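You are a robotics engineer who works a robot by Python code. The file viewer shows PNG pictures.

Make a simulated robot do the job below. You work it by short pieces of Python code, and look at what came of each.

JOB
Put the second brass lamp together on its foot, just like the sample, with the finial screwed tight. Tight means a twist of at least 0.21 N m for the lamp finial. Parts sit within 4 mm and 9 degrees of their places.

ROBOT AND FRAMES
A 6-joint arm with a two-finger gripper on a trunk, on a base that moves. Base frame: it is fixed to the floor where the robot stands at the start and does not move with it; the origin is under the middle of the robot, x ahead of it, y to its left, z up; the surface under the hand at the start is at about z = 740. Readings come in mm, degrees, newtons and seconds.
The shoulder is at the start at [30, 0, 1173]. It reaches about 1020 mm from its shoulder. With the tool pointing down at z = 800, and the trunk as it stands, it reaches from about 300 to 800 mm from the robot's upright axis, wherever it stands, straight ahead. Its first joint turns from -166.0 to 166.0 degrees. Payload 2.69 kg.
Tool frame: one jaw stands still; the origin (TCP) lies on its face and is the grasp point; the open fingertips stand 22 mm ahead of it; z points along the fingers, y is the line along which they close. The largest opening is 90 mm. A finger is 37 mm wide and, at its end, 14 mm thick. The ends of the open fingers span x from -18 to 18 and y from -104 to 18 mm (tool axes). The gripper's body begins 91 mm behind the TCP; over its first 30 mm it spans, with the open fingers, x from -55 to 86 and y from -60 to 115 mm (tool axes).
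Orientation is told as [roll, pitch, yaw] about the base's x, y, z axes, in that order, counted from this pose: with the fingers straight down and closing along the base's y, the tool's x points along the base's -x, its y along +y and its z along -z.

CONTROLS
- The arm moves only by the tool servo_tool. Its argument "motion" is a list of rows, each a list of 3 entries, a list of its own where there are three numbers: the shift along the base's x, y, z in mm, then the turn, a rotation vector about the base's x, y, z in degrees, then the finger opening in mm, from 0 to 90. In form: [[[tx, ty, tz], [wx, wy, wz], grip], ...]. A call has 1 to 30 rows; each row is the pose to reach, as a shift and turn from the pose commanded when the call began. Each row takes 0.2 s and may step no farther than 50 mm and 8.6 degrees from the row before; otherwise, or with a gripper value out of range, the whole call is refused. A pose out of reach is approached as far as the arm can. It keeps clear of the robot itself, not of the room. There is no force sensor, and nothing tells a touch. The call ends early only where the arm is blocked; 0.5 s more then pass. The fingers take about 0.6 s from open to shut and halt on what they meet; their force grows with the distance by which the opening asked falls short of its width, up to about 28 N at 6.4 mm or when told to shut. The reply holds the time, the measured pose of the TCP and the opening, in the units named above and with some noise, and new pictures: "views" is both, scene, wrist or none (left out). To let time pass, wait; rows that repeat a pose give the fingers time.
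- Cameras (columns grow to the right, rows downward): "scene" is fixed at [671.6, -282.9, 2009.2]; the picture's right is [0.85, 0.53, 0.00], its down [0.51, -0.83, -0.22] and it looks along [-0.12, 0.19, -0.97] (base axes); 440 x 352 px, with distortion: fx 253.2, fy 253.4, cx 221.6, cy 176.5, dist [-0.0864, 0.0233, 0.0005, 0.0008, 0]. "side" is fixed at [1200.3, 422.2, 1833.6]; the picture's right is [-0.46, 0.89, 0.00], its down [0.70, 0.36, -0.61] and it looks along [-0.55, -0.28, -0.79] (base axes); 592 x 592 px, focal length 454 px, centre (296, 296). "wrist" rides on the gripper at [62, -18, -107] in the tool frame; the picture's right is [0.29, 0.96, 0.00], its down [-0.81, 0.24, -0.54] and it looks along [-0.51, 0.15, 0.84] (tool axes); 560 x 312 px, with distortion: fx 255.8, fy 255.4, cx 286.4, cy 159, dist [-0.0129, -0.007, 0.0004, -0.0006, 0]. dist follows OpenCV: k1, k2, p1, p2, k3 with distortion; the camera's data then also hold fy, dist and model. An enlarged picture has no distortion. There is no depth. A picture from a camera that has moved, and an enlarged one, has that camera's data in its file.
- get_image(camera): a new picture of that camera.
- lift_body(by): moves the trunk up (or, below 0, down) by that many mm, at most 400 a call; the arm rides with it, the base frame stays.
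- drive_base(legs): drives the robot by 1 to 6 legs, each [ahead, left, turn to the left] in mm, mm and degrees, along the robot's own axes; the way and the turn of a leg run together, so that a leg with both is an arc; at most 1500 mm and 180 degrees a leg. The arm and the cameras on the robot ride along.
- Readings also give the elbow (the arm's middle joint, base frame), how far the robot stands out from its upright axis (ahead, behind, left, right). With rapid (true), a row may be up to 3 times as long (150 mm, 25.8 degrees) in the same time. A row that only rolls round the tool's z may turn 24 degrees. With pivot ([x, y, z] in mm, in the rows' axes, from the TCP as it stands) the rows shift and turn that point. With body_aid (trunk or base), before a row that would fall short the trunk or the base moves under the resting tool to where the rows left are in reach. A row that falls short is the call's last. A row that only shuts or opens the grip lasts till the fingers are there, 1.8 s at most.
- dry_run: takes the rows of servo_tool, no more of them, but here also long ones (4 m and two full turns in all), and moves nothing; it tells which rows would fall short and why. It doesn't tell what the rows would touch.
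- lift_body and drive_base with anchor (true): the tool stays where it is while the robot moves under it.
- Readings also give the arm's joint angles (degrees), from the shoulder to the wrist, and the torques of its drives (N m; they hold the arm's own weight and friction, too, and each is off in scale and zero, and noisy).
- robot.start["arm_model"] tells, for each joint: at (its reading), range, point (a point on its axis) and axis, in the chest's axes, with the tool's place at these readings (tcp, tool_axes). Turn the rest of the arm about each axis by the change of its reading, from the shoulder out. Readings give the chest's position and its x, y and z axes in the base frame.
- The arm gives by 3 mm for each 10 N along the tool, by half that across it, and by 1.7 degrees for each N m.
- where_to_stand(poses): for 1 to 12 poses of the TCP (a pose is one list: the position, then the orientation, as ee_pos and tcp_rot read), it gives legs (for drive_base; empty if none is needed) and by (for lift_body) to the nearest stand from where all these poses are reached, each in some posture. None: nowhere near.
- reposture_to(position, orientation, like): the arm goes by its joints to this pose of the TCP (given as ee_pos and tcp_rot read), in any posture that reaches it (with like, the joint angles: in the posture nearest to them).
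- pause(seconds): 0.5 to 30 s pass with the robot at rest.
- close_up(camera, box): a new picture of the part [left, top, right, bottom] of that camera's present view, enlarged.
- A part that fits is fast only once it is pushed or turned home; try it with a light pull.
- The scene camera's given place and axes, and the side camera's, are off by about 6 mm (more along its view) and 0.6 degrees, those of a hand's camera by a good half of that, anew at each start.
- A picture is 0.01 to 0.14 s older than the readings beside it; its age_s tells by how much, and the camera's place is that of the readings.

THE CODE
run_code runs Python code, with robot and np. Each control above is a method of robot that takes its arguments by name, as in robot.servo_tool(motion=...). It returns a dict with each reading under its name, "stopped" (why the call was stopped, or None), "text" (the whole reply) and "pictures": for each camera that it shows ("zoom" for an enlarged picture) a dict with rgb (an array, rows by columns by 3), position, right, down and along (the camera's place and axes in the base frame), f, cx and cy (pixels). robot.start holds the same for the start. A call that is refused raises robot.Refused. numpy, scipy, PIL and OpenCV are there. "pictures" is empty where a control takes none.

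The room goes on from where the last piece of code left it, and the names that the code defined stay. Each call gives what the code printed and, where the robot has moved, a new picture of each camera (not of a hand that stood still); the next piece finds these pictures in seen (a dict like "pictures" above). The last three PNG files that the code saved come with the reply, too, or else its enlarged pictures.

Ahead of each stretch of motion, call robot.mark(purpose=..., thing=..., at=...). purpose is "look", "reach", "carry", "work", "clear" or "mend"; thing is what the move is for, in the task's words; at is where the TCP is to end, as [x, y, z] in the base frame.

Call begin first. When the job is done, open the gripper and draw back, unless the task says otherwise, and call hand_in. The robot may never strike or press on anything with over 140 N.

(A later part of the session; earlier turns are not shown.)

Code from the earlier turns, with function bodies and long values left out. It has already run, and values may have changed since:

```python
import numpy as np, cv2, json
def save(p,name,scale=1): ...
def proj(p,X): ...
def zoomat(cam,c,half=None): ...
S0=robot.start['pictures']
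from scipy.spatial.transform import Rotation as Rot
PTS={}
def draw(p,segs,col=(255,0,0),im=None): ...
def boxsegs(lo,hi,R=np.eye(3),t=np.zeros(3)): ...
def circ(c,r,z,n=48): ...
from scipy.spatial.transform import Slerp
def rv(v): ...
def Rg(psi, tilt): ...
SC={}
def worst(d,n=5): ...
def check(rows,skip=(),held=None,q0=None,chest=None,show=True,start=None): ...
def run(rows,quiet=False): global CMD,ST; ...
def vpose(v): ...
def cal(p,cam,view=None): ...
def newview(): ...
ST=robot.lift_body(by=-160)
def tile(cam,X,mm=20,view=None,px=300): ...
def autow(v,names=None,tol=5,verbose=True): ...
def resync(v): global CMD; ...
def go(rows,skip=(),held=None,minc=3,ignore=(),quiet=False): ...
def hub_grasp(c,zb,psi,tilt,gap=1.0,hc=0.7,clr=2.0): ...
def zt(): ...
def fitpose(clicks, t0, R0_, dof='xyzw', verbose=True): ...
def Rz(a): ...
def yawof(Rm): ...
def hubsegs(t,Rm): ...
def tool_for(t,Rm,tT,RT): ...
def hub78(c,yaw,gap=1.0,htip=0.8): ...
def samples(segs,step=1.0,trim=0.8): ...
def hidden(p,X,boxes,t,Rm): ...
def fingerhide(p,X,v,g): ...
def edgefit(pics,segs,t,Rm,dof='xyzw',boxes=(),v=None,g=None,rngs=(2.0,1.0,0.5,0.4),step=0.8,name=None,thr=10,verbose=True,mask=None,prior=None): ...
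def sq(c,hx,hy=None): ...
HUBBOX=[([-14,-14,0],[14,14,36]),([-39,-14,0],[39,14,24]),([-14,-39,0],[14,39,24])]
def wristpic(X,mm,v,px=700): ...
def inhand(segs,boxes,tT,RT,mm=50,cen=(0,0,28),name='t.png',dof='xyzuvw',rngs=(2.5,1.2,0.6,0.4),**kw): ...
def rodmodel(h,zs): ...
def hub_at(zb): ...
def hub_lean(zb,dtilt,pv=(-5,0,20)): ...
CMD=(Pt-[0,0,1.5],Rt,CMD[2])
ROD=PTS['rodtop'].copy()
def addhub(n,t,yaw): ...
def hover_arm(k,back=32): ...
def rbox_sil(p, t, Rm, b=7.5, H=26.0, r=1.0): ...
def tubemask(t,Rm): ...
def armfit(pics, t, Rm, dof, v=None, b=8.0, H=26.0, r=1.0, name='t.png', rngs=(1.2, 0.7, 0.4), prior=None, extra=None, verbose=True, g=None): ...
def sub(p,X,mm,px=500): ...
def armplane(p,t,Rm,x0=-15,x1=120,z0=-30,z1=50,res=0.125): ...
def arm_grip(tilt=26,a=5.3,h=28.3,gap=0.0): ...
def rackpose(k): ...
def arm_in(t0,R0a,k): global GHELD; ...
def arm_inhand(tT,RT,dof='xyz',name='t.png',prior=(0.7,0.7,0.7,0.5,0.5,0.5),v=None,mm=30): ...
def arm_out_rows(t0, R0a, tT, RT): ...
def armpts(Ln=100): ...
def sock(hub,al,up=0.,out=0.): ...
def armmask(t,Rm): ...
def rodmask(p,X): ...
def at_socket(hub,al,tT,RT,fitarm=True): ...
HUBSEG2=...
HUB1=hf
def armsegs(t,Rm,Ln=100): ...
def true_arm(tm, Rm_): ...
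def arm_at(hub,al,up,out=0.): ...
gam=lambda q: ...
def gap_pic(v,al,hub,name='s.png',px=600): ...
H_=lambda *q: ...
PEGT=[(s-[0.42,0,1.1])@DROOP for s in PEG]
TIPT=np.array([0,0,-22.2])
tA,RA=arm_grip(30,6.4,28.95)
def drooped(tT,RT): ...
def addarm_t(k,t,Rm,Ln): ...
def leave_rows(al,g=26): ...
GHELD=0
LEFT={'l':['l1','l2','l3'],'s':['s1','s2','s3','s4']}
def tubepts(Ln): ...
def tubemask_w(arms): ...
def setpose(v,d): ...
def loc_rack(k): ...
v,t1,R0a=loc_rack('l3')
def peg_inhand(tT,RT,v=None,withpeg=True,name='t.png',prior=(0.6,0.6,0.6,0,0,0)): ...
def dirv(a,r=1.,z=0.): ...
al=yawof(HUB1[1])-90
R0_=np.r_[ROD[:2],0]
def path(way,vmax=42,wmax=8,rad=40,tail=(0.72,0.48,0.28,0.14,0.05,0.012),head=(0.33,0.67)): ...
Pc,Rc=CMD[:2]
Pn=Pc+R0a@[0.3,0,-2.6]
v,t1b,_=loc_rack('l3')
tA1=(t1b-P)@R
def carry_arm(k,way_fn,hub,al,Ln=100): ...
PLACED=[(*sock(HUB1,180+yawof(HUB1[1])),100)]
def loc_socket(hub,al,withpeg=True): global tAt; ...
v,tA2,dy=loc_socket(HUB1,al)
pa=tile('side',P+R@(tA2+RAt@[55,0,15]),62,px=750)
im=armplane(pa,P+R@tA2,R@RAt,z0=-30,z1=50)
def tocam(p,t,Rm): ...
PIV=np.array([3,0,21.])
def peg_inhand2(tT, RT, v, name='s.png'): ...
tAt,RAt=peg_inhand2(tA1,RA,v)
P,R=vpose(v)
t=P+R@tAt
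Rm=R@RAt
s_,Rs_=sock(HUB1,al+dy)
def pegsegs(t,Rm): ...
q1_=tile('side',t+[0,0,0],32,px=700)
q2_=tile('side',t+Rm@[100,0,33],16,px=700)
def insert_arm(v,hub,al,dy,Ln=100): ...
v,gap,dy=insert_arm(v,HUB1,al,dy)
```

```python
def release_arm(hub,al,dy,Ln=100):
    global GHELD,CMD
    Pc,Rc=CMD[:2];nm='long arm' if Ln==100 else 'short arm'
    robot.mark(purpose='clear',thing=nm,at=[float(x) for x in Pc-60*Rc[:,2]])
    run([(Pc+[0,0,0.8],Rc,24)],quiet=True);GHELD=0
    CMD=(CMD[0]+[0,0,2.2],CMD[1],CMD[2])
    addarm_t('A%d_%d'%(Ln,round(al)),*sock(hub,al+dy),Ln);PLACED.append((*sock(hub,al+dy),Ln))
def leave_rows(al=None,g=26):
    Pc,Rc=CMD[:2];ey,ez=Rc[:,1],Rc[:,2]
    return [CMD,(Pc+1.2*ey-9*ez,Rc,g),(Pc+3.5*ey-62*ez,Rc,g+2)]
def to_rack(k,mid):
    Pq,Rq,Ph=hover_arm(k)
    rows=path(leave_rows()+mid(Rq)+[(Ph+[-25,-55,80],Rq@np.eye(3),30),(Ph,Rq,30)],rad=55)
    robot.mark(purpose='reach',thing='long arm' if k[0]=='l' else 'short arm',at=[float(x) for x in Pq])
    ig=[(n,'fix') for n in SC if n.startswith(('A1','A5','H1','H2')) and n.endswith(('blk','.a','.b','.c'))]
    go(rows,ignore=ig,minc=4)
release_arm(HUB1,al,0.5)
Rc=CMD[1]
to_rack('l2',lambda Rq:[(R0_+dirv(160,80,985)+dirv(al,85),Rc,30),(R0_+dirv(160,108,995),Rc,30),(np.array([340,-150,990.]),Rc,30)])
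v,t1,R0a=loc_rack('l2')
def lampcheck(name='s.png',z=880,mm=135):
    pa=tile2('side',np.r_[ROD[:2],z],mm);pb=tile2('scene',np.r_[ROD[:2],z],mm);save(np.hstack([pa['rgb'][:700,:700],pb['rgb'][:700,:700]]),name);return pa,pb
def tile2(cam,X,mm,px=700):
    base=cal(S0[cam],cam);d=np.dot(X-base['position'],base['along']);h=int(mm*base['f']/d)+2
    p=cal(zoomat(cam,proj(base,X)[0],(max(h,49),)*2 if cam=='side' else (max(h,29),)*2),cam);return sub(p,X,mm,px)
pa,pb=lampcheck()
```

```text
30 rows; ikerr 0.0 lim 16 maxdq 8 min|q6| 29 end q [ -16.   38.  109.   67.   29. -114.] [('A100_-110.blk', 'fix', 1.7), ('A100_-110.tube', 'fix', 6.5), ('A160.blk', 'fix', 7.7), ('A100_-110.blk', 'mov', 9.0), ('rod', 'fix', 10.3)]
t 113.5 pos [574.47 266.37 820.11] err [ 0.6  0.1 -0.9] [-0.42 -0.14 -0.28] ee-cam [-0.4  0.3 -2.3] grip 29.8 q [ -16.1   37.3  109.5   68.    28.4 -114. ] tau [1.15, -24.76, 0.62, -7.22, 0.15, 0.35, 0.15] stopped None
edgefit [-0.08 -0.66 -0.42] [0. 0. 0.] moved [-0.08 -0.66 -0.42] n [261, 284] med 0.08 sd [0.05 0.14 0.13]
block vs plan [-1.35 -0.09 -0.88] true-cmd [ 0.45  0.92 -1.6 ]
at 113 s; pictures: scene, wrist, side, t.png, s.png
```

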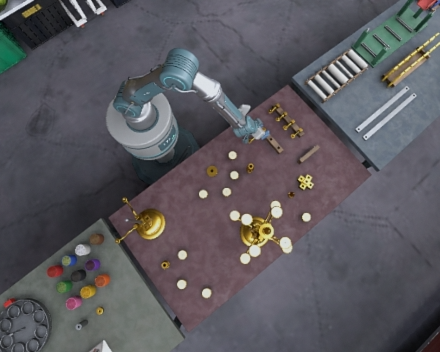

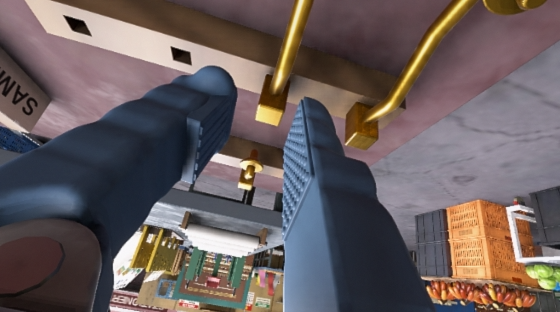

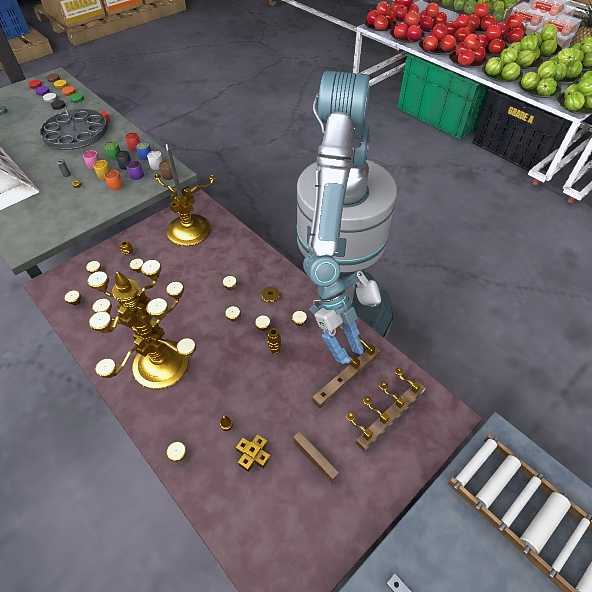

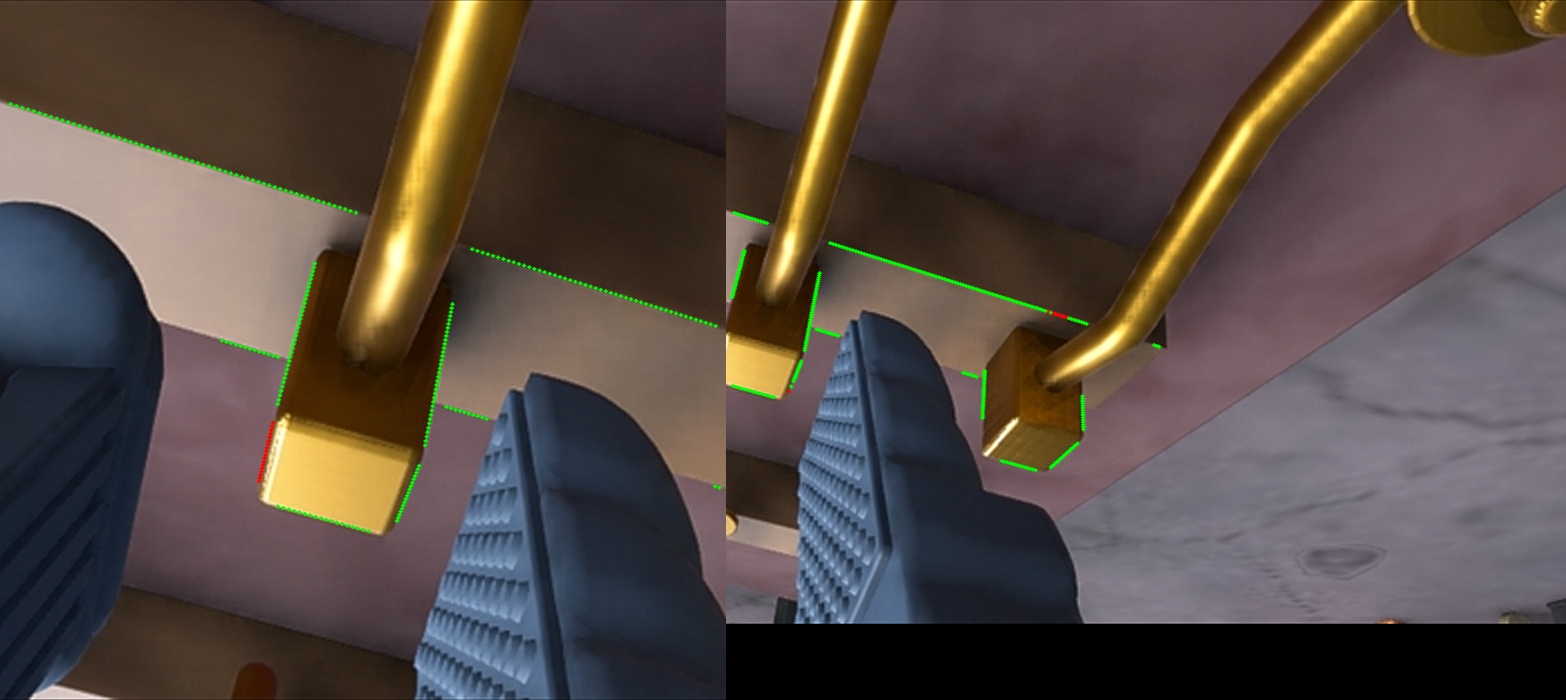

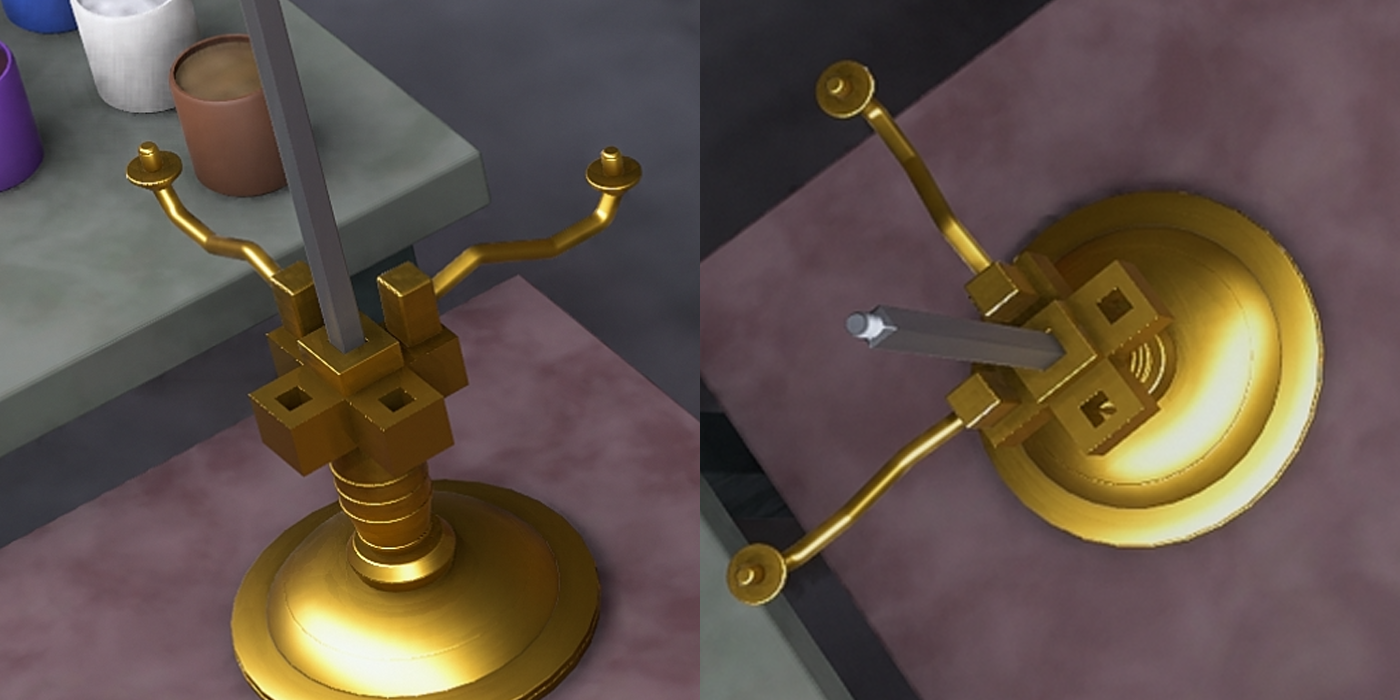

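```python
def grab_arm(k,v,t1,R0a):
    global tA1,tAt,RAt
    t0,_=rackpose(k);los=cal(S0['wrist'],'wrist',v)['position']-(t0+[0,0,15]);los/=np.linalg.norm(los);d=t1-t0;t1=t0+d-0.8*los*(d@los)
    PTS[k+'top']=t1+R0a@[0,0,26]-[0,0,0.5]
    resync(v);arm_in(t1-[0,0,0.5],R0a,k)
    v,t1b,_=loc_rack(k);P,R=vpose(v);d=t1b-t1;t1b=t1+d-0.8*los*(d@los);tA1=(t1b-P)@R;print('in hand (arm axes)',(tA1-tA)@RA)
    resync(v);tAt,RAt=tA1,RA.copy();return v
v=grab_arm('l2',v,t1,R0a)
def fit_disc(X0,name=None,pics=None,v=None,rngs=(4,2.5,1.2,0.6)):
    pics=pics or [tile(c,X0,20,px=400) for c in('side','scene')]
    return edgefit(pics,[circ([0,0],11,0,40)],X0,np.eye(3),'xyz',(),v,rngs=rngs,step=1.0,thr=4,name=name,verbose=False)[0]
for t,Rm,Ln in PLACED:
    X=fit_disc(t+Rm@[Ln,0,25],'s.png');print('disc',(X-t)@Rm)
al=yawof(HUB1[1])
def far_way(Po,Ro,Ph,Rh):
    return [(Po+[-10,-20,115],Rg(55,30),4),(np.array([505,70,1000.]),Rg(-20,30),4),(np.array([470,-130,1005.]),Rg(-90,30),4),(np.array([460,-290,995.]),Rg(-160,30),4),(Ph+dirv(al,62,45)+dirv(al+90,30),Rg(-196,30),4)]
Ph,Rh=arm_at(HUB1,al,31.5,4);out=arm_out_rows(None,None,tA1,RA);Po,Ro,_=out[-1]
rows=out+path([(Po,Ro,4)]+far_way(Po,Ro,Ph,Rh)+[(Ph+dirv(al,32,22),Rh,4),(Ph,Rh,4)],rad=60,head=(0.45,0.7))
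Q,D,e=check(rows,skip=['l2'],held=armpts()@RAt.T+tAt);print(worst({k:x for k,x in D.items() if not k[0].startswith(('rack','H1','table'))},12));print(Q[::4].round(0))
```

```text
7 rows; ikerr 0.1 lim 38 maxdq 1 min|q6| 28 end q [ -17.   42.  107.   71.   28. -117.] [('rackl', 'fix', -0.3), ('rackl', 'mov', 3.0), ('l2.tube', 'mov', 4.5), ('l2.tube', 'fix', 4.5), ('l1.blk', 'fix', 25.0)]
t 115.6 pos [582.13 280.83 793.7 ] err [-1.6 -1.2 -0.1] [ 0.23  0.04 -0.19] ee-cam [1.7 1.1 1. ] grip 15.3 q [ -17.2   41.4  107.1   72.    27.8 -117.3] tau [-0.29, -26.8, 0.38, -7.71, 0.46, 0.53, 0.17] stopped None
edgefit [-0.36  0.03  0.5 ] [0. 0. 0.] moved [-0.36  0.03  0.5 ] n [181, 242] med 0.13 sd [0.07 0.28 0.2 ]
block vs plan [ 0.12 -0.43  0.23] true-cmd [-0.4  -0.67 -0.12]
in hand (arm axes) [-0.75 -0.2   0.66]
disc [101.04   2.02  22.29]
disc [101.14   1.49  22.24]
47 rows; ikerr 0.1 lim 13 maxdq 20 min|q6| 16 end q [ 47.  47.  69. -13.  92. 156.] [('rackl', 'held', -11.6), ('rackl', 'fix', 0.9), ('rackl', 'mov', 5.0), ('table', 'held', 6.1), ('rod', 'fix', 7.6)]
[('rod', 'fix', 7.6), ('rod', 'mov', 12.7), ('rod', 'held', 18.8), ('A100_-110.blk', 'held', 20.6), ('A100_-110.blk', 'fix', 22.8), ('l1.blk', 'fix', 27.4), ('l1.tube', 'fix', 31.2), ('A100_-110.tube', 'held', 31.9), ('A100_-110.tube', 'fix', 33.0), ('stack.spC', 'held', 34.1), ('l1.disc', 'held', 37.4), ('rod', 'palm', 39.7)]
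[[ -17.   41.  107.   72.   28. -117.]
 [ -18.   40.  105.   58.   28. -103.]
 [ -19.   27.  109.   45.   27.  -78.]
 [ -18.   14.  120.   19.   17.  -28.]
 [ -17.    6.  126.  -27.   22.   43.]
 [ -14.    4.  126.  -39.   36.   77.]
 [  -6.    6.  122.  -39.   49.   97.]
 [   4.   13.  114.  -35.   60.  112.]
 [  14.   22.  101.  -28.   73.  126.]
 [  26.   32.   85.  -21.   85.  140.]
 [  40.   49.   57.  -14.  101.  152.]
 [  46.   47.   66.  -13.   93.  156.]]
at 116 s; pictures: scene, wrist, side, t.png, s.png
```

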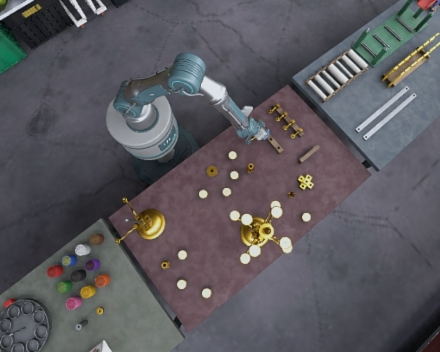

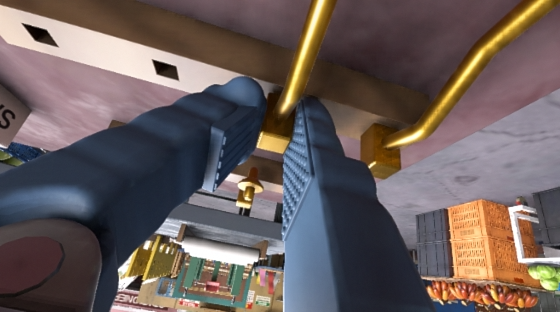

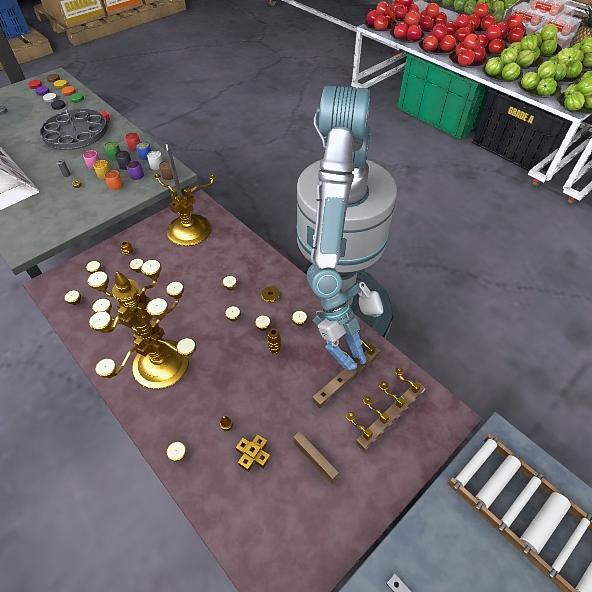

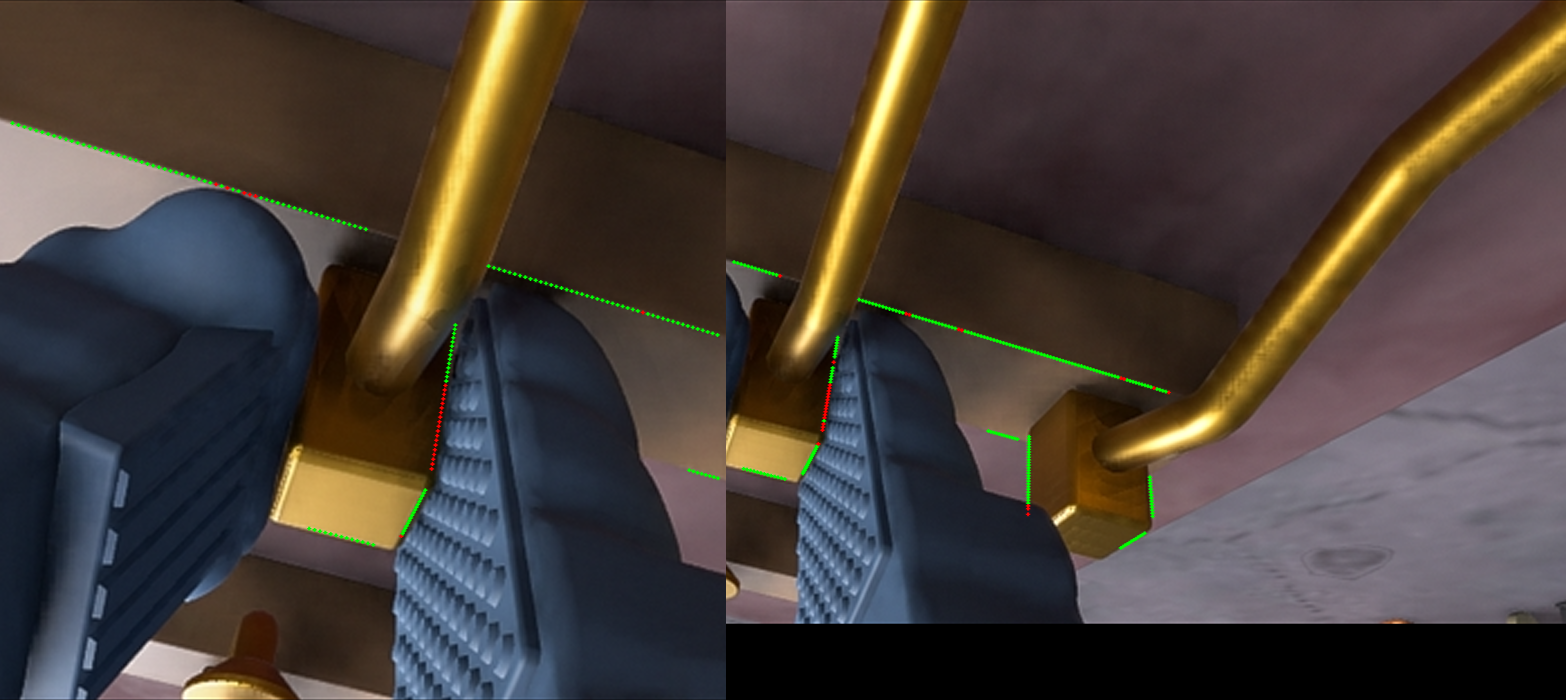

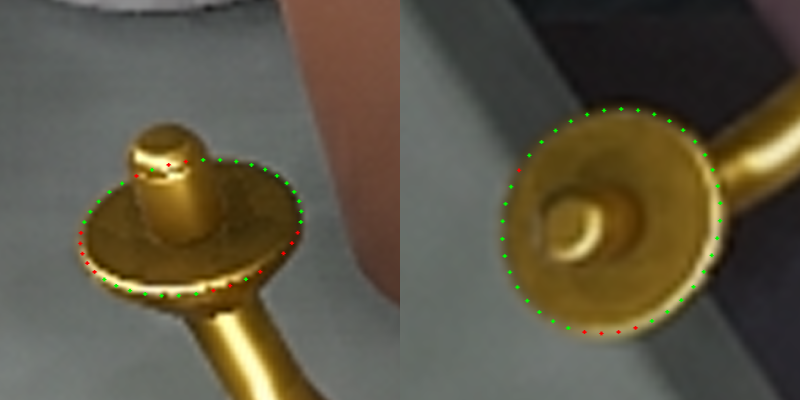

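```python
def loc_socket(hub,al,first=True):
    global tAt,RAt
    v=newview();autow(v,verbose=False) if False else None
    if first: tAt,RAt=peg_inhand2(tA1,RA,v);tA2=tAt
    else: _,tA2=peg_inhand(tAt,RAt,v,withpeg=False,name='s.png',prior=(1.2,.6,1.2,0,0,0))
    P,R=vpose(v);ta=P+R@tA2;Rm=R@RAt
    qw=wristpic(hub[0]+Rz(al)@[20,0,26],48,v,900);am=armmask(ta,Rm);tm=tubemask_w(PLACED)
    def mask(p,X):
        ok=am(p,X)&rodmask(p,X)&tm(p,X)
        for t,Rr,_ in PLACED: ok&=~hidden(p,(X-t)@Rr,[([-9,-9,-1],[9,9,27])],t,Rr)
        return ok
    th_,Rh_=edgefit([qw],HUBSEG2,hub[0],hub[1],'xyzw',HUBBOX,v,rngs=(2.5,1.5,0.8,0.4),mask=mask,name='t.png',prior=[.3,.3,.3,0,0,.3])
    setpose(v,th_-hub[0]);P,R=vpose(v);dy=(yawof(Rh_)-yawof(hub[1])+180)%360-180
    tip=P+R@(tA2+RAt@TIPT);s_,Rs_=sock(hub,al+dy)
    print('hub turned %.2f'%dy,'| tip - socket (out,left,up)',(tip-s_)@Rs_,'| attitude',np.degrees(Rot.from_matrix(Rs_.T@R@RAt).as_rotvec()),'true-cmd',P-CMD[0])
    return v,tA2,dy
carry_arm('l2',far_way,HUB1,al)
v,tA2,dy=loc_socket(HUB1,al)
P,R=vpose(v);t=P+R@tAt;Rm=R@RAt
q1_=tile('side',t+[0,0,0],32,px=600);q2_=tile('side',t+Rm@[100,0,33],16,px=600)
save(np.hstack([draw(q1_,pegsegs(t,Rm))[:600,:600],draw(q2_,pegsegs(t,Rm))[:600,:600]]),'u.png')
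```

```text
47 rows; ikerr 0.1 lim 13 maxdq 20 min|q6| 16 end q [ 47.  47.  69. -13.  92. 156.] [('rackl', 'held', -11.6), ('rackl', 'fix', 0.9), ('rackl', 'mov', 5.0), ('table', 'held', 6.1), ('rod', 'fix', 7.6)]
t 127.4 pos [ 384.26 -447.24  933.34] err [-0.9  0.8  1.2] [0.25 0.28 0.4 ] ee-cam [ 0.6 -0.4 -0.8] grip 15.3 q [ 46.3  45.8  70.1 -13.   91.6 156.1] tau [0.2, -29.66, 0.47, -9.91, -0.61, 0.69, 0.18] stopped None
grip point shift [0.03 0.12 0.48] droop -0.19
edgefit [ 351.9  -426.64  849.2 ] [-18.93   0.     0.  ] moved [0.86 0.6  0.83] n [294] med 0.04 sd [0.11 0.05 0.14 0.07]
hub turned 1.15 | tip - socket (out,left,up) [ 2.44 -0.95  9.77] | attitude [ 0.11  0.19 -0.73] true-cmd [-1.42 -0.01 -0.06]
at 127 s; pictures: scene, wrist, side, s.png, t.png, u.png
```

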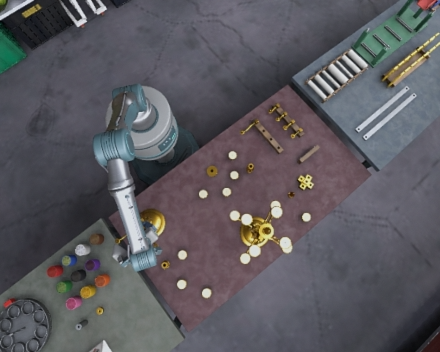

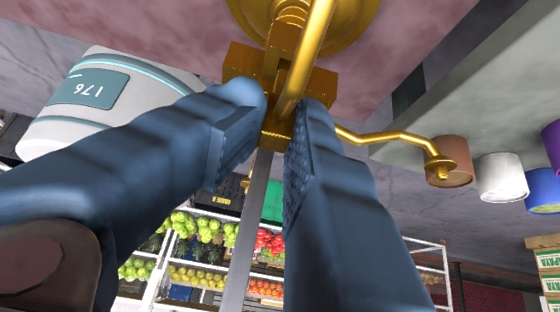

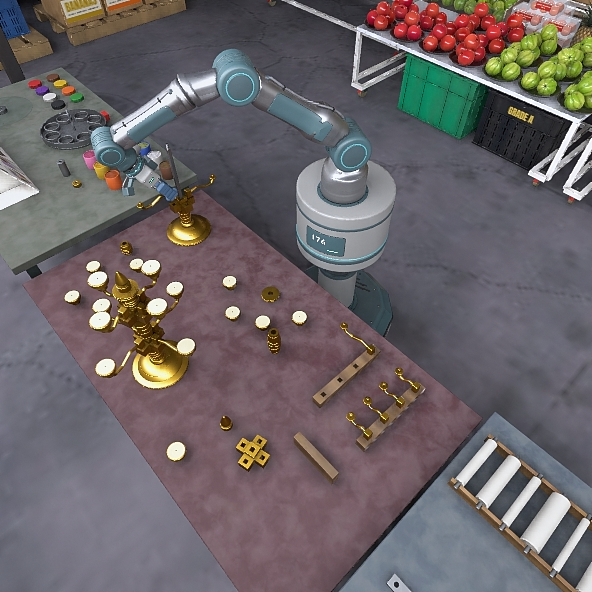

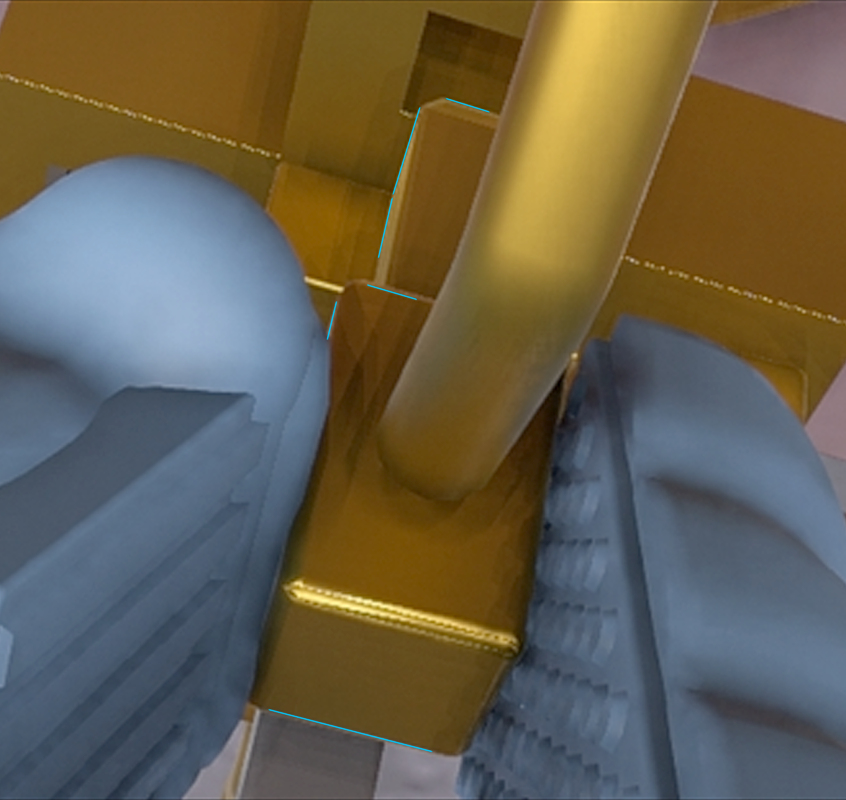

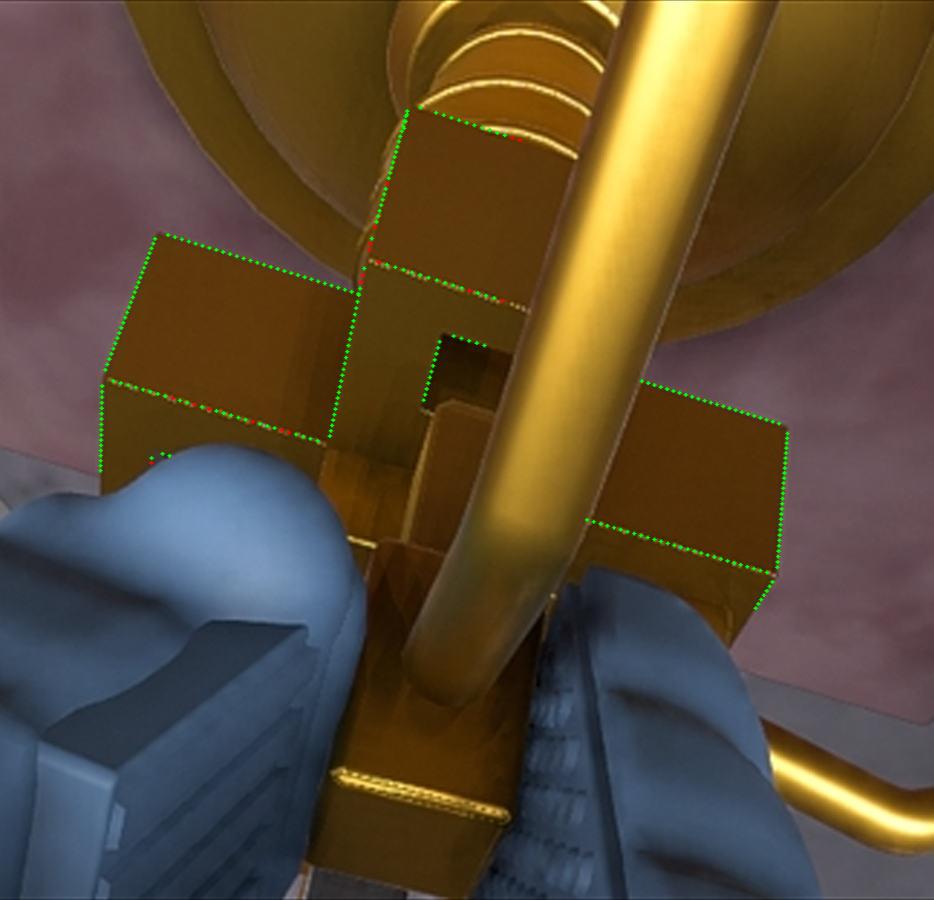

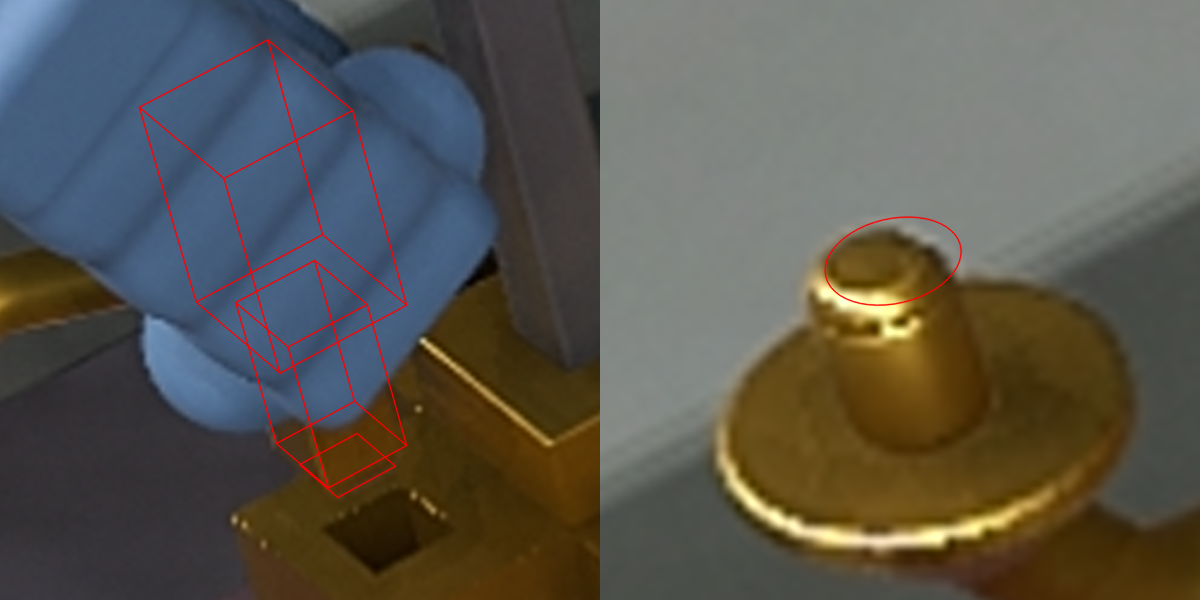

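```python
import inspect
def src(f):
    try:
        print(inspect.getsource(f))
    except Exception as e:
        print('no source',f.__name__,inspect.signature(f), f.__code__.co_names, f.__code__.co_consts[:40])
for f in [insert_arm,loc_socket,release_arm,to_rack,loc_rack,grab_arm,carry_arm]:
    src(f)
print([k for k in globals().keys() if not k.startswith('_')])
```

```text
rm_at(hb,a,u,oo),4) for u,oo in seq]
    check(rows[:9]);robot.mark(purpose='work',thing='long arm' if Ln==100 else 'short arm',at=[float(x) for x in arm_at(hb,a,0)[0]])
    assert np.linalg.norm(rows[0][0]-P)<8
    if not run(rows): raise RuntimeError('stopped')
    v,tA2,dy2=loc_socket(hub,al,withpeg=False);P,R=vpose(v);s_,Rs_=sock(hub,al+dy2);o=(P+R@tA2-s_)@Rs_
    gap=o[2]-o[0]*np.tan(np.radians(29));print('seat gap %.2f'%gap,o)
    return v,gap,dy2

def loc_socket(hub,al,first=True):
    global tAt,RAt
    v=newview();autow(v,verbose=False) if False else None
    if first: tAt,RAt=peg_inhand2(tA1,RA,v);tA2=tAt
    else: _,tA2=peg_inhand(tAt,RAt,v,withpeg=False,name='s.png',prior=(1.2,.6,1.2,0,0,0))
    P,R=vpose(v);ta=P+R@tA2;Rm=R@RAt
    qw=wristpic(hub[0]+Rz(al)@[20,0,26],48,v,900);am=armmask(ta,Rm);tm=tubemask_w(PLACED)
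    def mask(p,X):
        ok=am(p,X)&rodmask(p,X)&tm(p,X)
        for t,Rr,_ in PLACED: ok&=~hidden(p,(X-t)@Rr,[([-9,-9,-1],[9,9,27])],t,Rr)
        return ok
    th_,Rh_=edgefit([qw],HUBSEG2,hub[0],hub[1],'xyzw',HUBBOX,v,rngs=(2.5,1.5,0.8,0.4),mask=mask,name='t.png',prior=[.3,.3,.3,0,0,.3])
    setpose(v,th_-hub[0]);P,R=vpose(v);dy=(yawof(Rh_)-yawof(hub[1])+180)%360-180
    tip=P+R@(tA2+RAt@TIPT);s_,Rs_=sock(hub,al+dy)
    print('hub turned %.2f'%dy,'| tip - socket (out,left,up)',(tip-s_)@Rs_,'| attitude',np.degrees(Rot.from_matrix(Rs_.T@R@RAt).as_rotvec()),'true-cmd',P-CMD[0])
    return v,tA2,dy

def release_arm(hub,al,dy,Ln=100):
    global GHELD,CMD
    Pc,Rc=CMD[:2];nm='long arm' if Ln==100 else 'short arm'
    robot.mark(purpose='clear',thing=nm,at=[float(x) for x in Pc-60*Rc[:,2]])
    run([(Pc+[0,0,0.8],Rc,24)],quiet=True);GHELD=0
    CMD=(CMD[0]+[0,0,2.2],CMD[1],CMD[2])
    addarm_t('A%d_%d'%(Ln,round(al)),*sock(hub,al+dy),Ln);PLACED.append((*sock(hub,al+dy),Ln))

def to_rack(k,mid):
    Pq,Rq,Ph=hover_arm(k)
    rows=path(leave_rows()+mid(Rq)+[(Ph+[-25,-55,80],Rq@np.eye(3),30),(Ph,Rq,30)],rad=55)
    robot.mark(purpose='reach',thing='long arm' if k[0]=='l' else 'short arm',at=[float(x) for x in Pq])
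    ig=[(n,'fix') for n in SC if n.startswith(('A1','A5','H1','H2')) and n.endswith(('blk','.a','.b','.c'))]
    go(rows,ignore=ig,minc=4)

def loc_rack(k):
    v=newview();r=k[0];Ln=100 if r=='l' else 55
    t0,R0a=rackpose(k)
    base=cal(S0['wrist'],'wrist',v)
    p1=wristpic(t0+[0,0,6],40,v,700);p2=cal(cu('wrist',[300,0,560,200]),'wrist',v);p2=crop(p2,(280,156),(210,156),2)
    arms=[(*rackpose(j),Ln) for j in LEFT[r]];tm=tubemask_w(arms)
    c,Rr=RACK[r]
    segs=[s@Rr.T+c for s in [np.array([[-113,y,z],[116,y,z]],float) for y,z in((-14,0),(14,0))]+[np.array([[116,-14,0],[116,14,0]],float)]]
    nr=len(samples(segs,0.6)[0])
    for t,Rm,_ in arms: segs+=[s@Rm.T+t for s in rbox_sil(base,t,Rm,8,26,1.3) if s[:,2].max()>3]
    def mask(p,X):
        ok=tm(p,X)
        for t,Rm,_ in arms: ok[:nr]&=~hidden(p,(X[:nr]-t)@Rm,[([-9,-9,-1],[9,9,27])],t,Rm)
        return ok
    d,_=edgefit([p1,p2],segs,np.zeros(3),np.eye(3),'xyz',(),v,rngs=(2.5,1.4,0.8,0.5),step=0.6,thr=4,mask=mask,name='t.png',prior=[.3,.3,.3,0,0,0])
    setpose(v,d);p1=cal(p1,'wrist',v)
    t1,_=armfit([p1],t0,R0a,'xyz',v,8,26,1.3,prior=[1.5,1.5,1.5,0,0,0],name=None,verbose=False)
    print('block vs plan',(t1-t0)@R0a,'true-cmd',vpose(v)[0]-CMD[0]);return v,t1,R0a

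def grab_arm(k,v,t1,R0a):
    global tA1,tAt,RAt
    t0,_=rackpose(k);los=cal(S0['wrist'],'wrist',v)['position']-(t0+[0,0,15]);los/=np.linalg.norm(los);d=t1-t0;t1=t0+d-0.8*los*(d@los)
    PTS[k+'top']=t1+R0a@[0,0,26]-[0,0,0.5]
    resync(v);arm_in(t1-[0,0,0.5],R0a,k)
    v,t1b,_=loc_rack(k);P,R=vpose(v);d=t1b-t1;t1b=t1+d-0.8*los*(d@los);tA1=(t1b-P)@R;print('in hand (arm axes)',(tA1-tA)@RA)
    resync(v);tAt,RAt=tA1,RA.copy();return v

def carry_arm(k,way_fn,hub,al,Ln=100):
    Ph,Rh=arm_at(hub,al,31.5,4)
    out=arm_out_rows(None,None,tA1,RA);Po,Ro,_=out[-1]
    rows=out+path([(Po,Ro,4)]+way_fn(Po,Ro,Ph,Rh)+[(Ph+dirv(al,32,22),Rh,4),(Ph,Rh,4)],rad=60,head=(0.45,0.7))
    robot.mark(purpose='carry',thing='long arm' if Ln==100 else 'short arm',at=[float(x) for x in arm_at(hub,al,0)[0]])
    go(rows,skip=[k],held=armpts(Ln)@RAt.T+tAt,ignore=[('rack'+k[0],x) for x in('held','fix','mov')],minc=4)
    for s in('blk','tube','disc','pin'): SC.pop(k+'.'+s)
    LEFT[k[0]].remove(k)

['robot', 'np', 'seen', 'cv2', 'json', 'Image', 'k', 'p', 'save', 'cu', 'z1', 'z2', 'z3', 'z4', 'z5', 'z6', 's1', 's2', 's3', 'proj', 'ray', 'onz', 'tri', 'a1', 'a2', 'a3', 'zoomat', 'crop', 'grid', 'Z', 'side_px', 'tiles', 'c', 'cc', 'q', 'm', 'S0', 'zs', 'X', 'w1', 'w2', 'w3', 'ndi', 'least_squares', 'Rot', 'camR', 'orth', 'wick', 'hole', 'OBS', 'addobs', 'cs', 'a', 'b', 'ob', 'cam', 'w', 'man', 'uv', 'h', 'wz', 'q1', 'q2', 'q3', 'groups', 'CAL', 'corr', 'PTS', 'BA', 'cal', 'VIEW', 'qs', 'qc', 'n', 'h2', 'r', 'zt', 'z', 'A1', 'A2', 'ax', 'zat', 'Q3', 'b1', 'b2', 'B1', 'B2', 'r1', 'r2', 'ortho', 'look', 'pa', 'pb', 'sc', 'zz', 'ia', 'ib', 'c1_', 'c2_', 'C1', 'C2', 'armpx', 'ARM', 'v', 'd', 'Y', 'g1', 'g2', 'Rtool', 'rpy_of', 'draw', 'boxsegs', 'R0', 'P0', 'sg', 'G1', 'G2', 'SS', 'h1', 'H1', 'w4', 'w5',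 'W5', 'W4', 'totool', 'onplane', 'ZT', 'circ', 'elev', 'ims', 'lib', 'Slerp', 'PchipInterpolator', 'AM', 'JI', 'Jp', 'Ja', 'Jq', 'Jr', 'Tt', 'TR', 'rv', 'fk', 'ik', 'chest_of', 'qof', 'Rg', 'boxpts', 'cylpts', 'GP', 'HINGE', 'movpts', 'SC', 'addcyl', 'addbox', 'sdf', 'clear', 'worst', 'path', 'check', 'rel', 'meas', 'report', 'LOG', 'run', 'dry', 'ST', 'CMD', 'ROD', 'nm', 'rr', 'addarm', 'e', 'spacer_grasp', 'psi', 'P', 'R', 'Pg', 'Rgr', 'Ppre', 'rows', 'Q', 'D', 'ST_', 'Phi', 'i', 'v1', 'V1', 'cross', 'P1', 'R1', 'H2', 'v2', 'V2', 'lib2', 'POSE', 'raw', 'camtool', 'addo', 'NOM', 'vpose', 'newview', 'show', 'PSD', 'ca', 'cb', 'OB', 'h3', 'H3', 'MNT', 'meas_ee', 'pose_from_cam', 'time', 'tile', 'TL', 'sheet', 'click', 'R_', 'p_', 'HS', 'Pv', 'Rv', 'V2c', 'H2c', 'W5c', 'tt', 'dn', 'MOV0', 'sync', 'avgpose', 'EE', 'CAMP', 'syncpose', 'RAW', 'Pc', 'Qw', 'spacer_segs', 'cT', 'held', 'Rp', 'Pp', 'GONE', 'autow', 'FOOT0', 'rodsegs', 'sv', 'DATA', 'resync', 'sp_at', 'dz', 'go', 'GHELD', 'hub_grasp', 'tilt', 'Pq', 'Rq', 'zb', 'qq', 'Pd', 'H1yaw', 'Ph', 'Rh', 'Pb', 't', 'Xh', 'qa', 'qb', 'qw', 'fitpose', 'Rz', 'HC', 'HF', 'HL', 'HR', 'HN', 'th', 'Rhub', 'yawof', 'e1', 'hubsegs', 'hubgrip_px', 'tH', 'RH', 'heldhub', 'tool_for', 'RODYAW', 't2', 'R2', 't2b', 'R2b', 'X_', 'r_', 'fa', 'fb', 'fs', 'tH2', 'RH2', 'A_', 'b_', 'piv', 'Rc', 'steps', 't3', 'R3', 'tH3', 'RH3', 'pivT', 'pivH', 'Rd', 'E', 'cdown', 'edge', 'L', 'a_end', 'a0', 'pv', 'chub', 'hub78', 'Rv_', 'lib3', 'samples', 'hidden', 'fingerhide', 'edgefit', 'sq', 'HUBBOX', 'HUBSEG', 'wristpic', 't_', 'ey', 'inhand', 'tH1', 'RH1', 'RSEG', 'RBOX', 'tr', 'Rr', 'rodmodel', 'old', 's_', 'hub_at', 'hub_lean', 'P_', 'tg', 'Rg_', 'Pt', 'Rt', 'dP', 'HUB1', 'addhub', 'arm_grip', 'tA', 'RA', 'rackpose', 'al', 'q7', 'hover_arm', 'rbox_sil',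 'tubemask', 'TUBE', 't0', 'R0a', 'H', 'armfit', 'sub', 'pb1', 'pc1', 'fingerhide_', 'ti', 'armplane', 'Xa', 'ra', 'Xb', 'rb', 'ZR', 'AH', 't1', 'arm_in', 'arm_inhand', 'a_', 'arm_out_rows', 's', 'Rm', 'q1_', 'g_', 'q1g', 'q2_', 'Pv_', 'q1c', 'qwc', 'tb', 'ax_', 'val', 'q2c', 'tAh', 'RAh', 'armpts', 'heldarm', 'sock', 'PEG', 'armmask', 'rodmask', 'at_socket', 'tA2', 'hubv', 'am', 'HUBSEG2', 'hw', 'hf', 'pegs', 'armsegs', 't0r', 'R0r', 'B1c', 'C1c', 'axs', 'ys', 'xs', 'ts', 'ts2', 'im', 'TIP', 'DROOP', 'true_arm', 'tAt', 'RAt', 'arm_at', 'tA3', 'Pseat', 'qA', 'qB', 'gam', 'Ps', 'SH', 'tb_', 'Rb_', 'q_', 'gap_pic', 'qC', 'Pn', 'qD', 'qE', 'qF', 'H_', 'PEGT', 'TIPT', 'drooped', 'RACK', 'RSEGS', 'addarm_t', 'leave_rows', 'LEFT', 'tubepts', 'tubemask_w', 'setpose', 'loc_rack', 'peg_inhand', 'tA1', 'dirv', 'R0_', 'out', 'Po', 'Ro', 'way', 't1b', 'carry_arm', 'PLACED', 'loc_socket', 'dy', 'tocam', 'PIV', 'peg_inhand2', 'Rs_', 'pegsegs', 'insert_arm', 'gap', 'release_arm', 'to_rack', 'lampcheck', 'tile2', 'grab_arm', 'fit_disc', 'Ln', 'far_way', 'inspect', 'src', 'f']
at 127 s; pictures: none, as the robot has not moved
```

```python
def insert_arm(v,hub,al,dy,Ln=100,press=2.6):
    resync(v);hb=(hub[0],Rz(dy)@hub[1]);a=al+dy
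    P,R=CMD[:2];s_,Rs_=sock(hb,a);o=(P+R@tAt-s_)@Rs_
    seq=[(o[2]-0.8,o[0]*0.55),(27.5,o[0]*0.12),(25.6,0),(23,0),(20,0),(16,0),(11,0),(6,0),(2,0),(-0.8,0),(-press*0.75,0),(-press,0)]
    rows=[(*arm_at(hb,a,u,oo),4) for u,oo in seq]
    check(rows[:9]);robot.mark(purpose='work',thing='long arm' if Ln==100 else 'short arm',at=[float(x) for x in arm_at(hb,a,0)[0]])
    assert np.linalg.norm(rows[0][0]-P)<8
    if not run(rows): raise RuntimeError('stopped')
    return seatgap(hub,al)
def seatgap(hub,al):
    v,tA2,dy2=loc_socket(hub,al,first=False);P,R=vpose(v);s_,Rs_=sock(hub,al+dy2);o=(P+R@tA2-s_)@Rs_
    gap=o[2]-o[0]*np.tan(np.radians(29));print('seat gap %.2f'%gap,o)
    return v,gap,dy2
print(al,dy,ST['joint torques'])
v,gap,dy=insert_arm(v,HUB1,al,dy,100,press=5.5)
```

```text
-20.07659013406167 1.1457639884890511 [0.2, -29.66, 0.47, -9.91, -0.61, 0.69, 0.18]
9 rows; ikerr 0.0 lim 16 maxdq 1 min|q6| 88 end q [ 46.  47.  72. -13.  88. 156.] [('A100_-110.blk', 'fix', 0.3), ('H1.a', 'fix', 1.9), ('rod', 'fix', 4.3), ('H1.c', 'fix', 4.4), ('A100_-110.tube', 'fix', 6.6)]
t 129.9 pos [ 383.08 -445.77  901.88] err [1.4 0.4 7.2] [-0.25  0.2  -0.17] ee-cam [-0.8 -0.  -1.6] grip 15.3 q [ 46.   47.3  72.5 -13.5  87.5 157. ] tau [0.4, -21.9, 0.67, -7.14, 0.49, -1.4, 0.13] stopped None
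in hand shift (arm axes) [ 0.03 -0.    0.03]
edgefit [ 351.94 -427.27  849.15] [-18.88   0.     0.  ] moved [ 0.91 -0.02  0.78] n [138] med 0.05 sd [0.19 0.08 0.21 0.1 ]
hub turned 1.20 | tip - socket (out,left,up) [ -0.15   0.07 -22.04] | attitude [-0.32  0.16 -0.17] true-cmd [0.06 0.37 5.65]
seat gap 0.21 [-0.09  0.2   0.16]
at 130 s; pictures: scene, wrist, side, s.png, t.png
```

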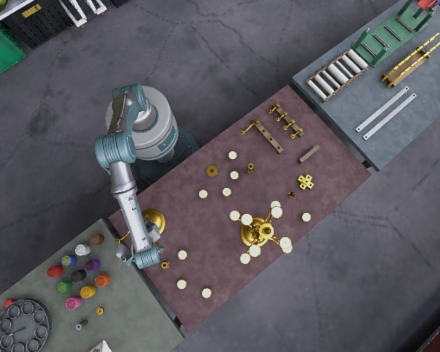

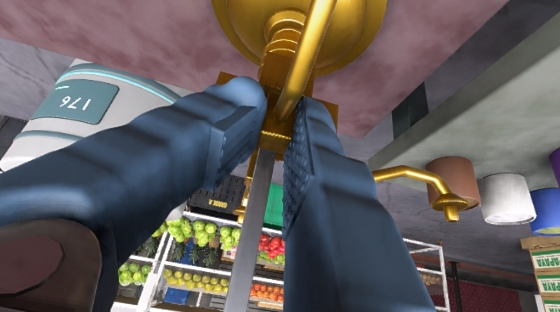

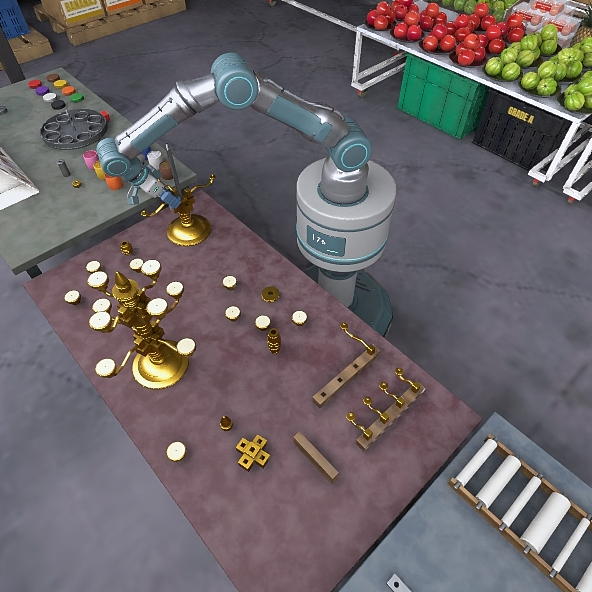

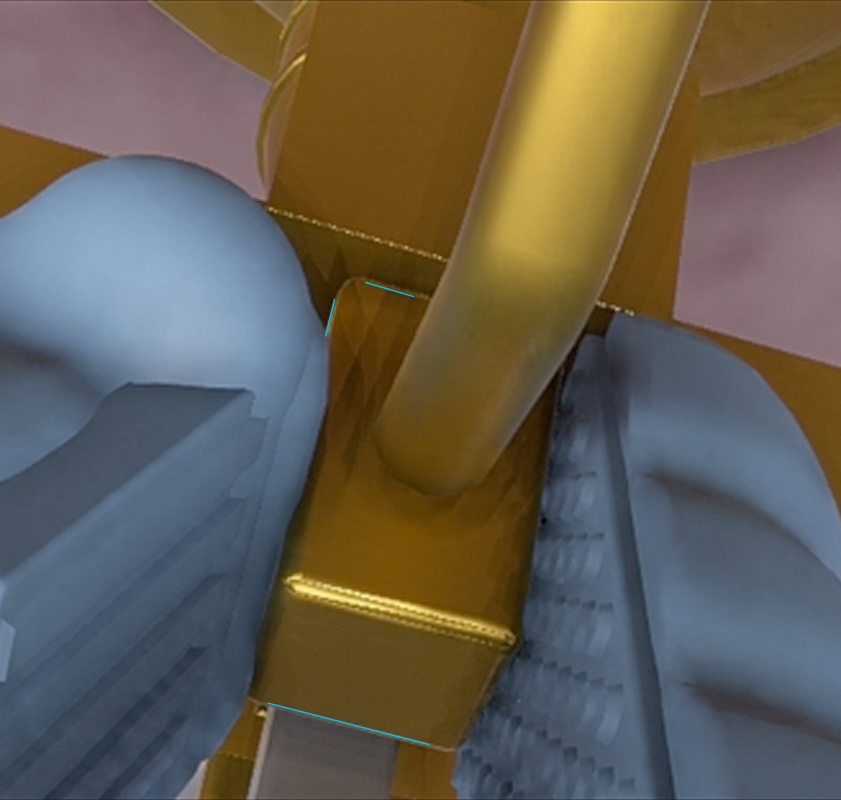

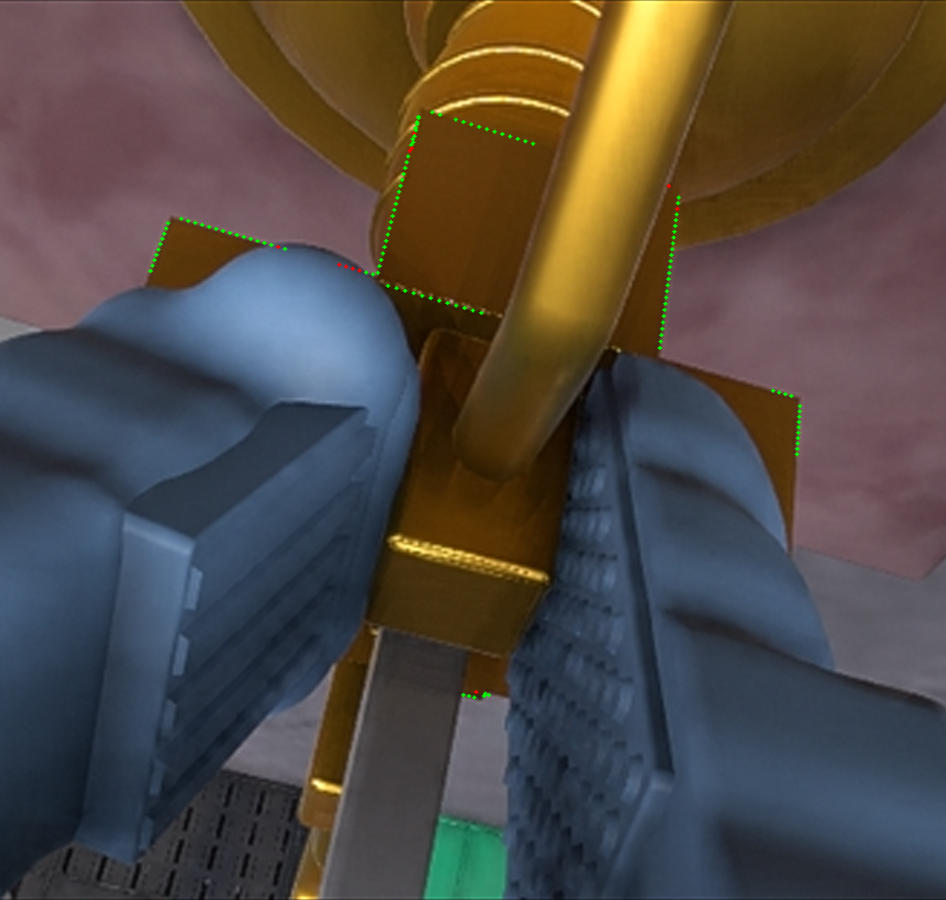

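```python
hb=(HUB1[0],Rz(dy)@HUB1[1]);a_=al+dy
robot.mark(purpose='work',thing='long arm',at=[float(x) for x in arm_at(hb,a_,1.5)[0]])
run([(*arm_at(hb,a_,u),4) for u in (-2.5,0,1.2,1.5)])
v,gap,dy2=seatgap(HUB1,al)
```

```text
t 130.8 pos [ 383.24 -446.09  902.09] err [1.5 0.  0.4] [-0.09  0.13 -0.18] ee-cam [-0.7 -0.  -1.6] grip 15.3 q [ 46.1  47.2  72.6 -13.4  87.6 156.9] tau [-0.25, -30.0, 0.77, -9.79, -0.18, 0.17, 0.18] stopped None
in hand shift (arm axes) [ 0.03 -0.03  0.04]
edgefit [ 352.02 -427.3   849.13] [-19.18   0.     0.  ] moved [ 0.98 -0.06  0.76] n [144] med 0.04 sd [0.17 0.07 0.18 0.09]
hub turned 0.89 | tip - socket (out,left,up) [  0.08   0.12 -21.79] | attitude [-0.15  0.1   0.21] true-cmd [ 0.15  0.07 -1.13]
seat gap 0.34 [0.12 0.18 0.41]
at 131 s; pictures: scene, wrist, side, s.png, t.png
```

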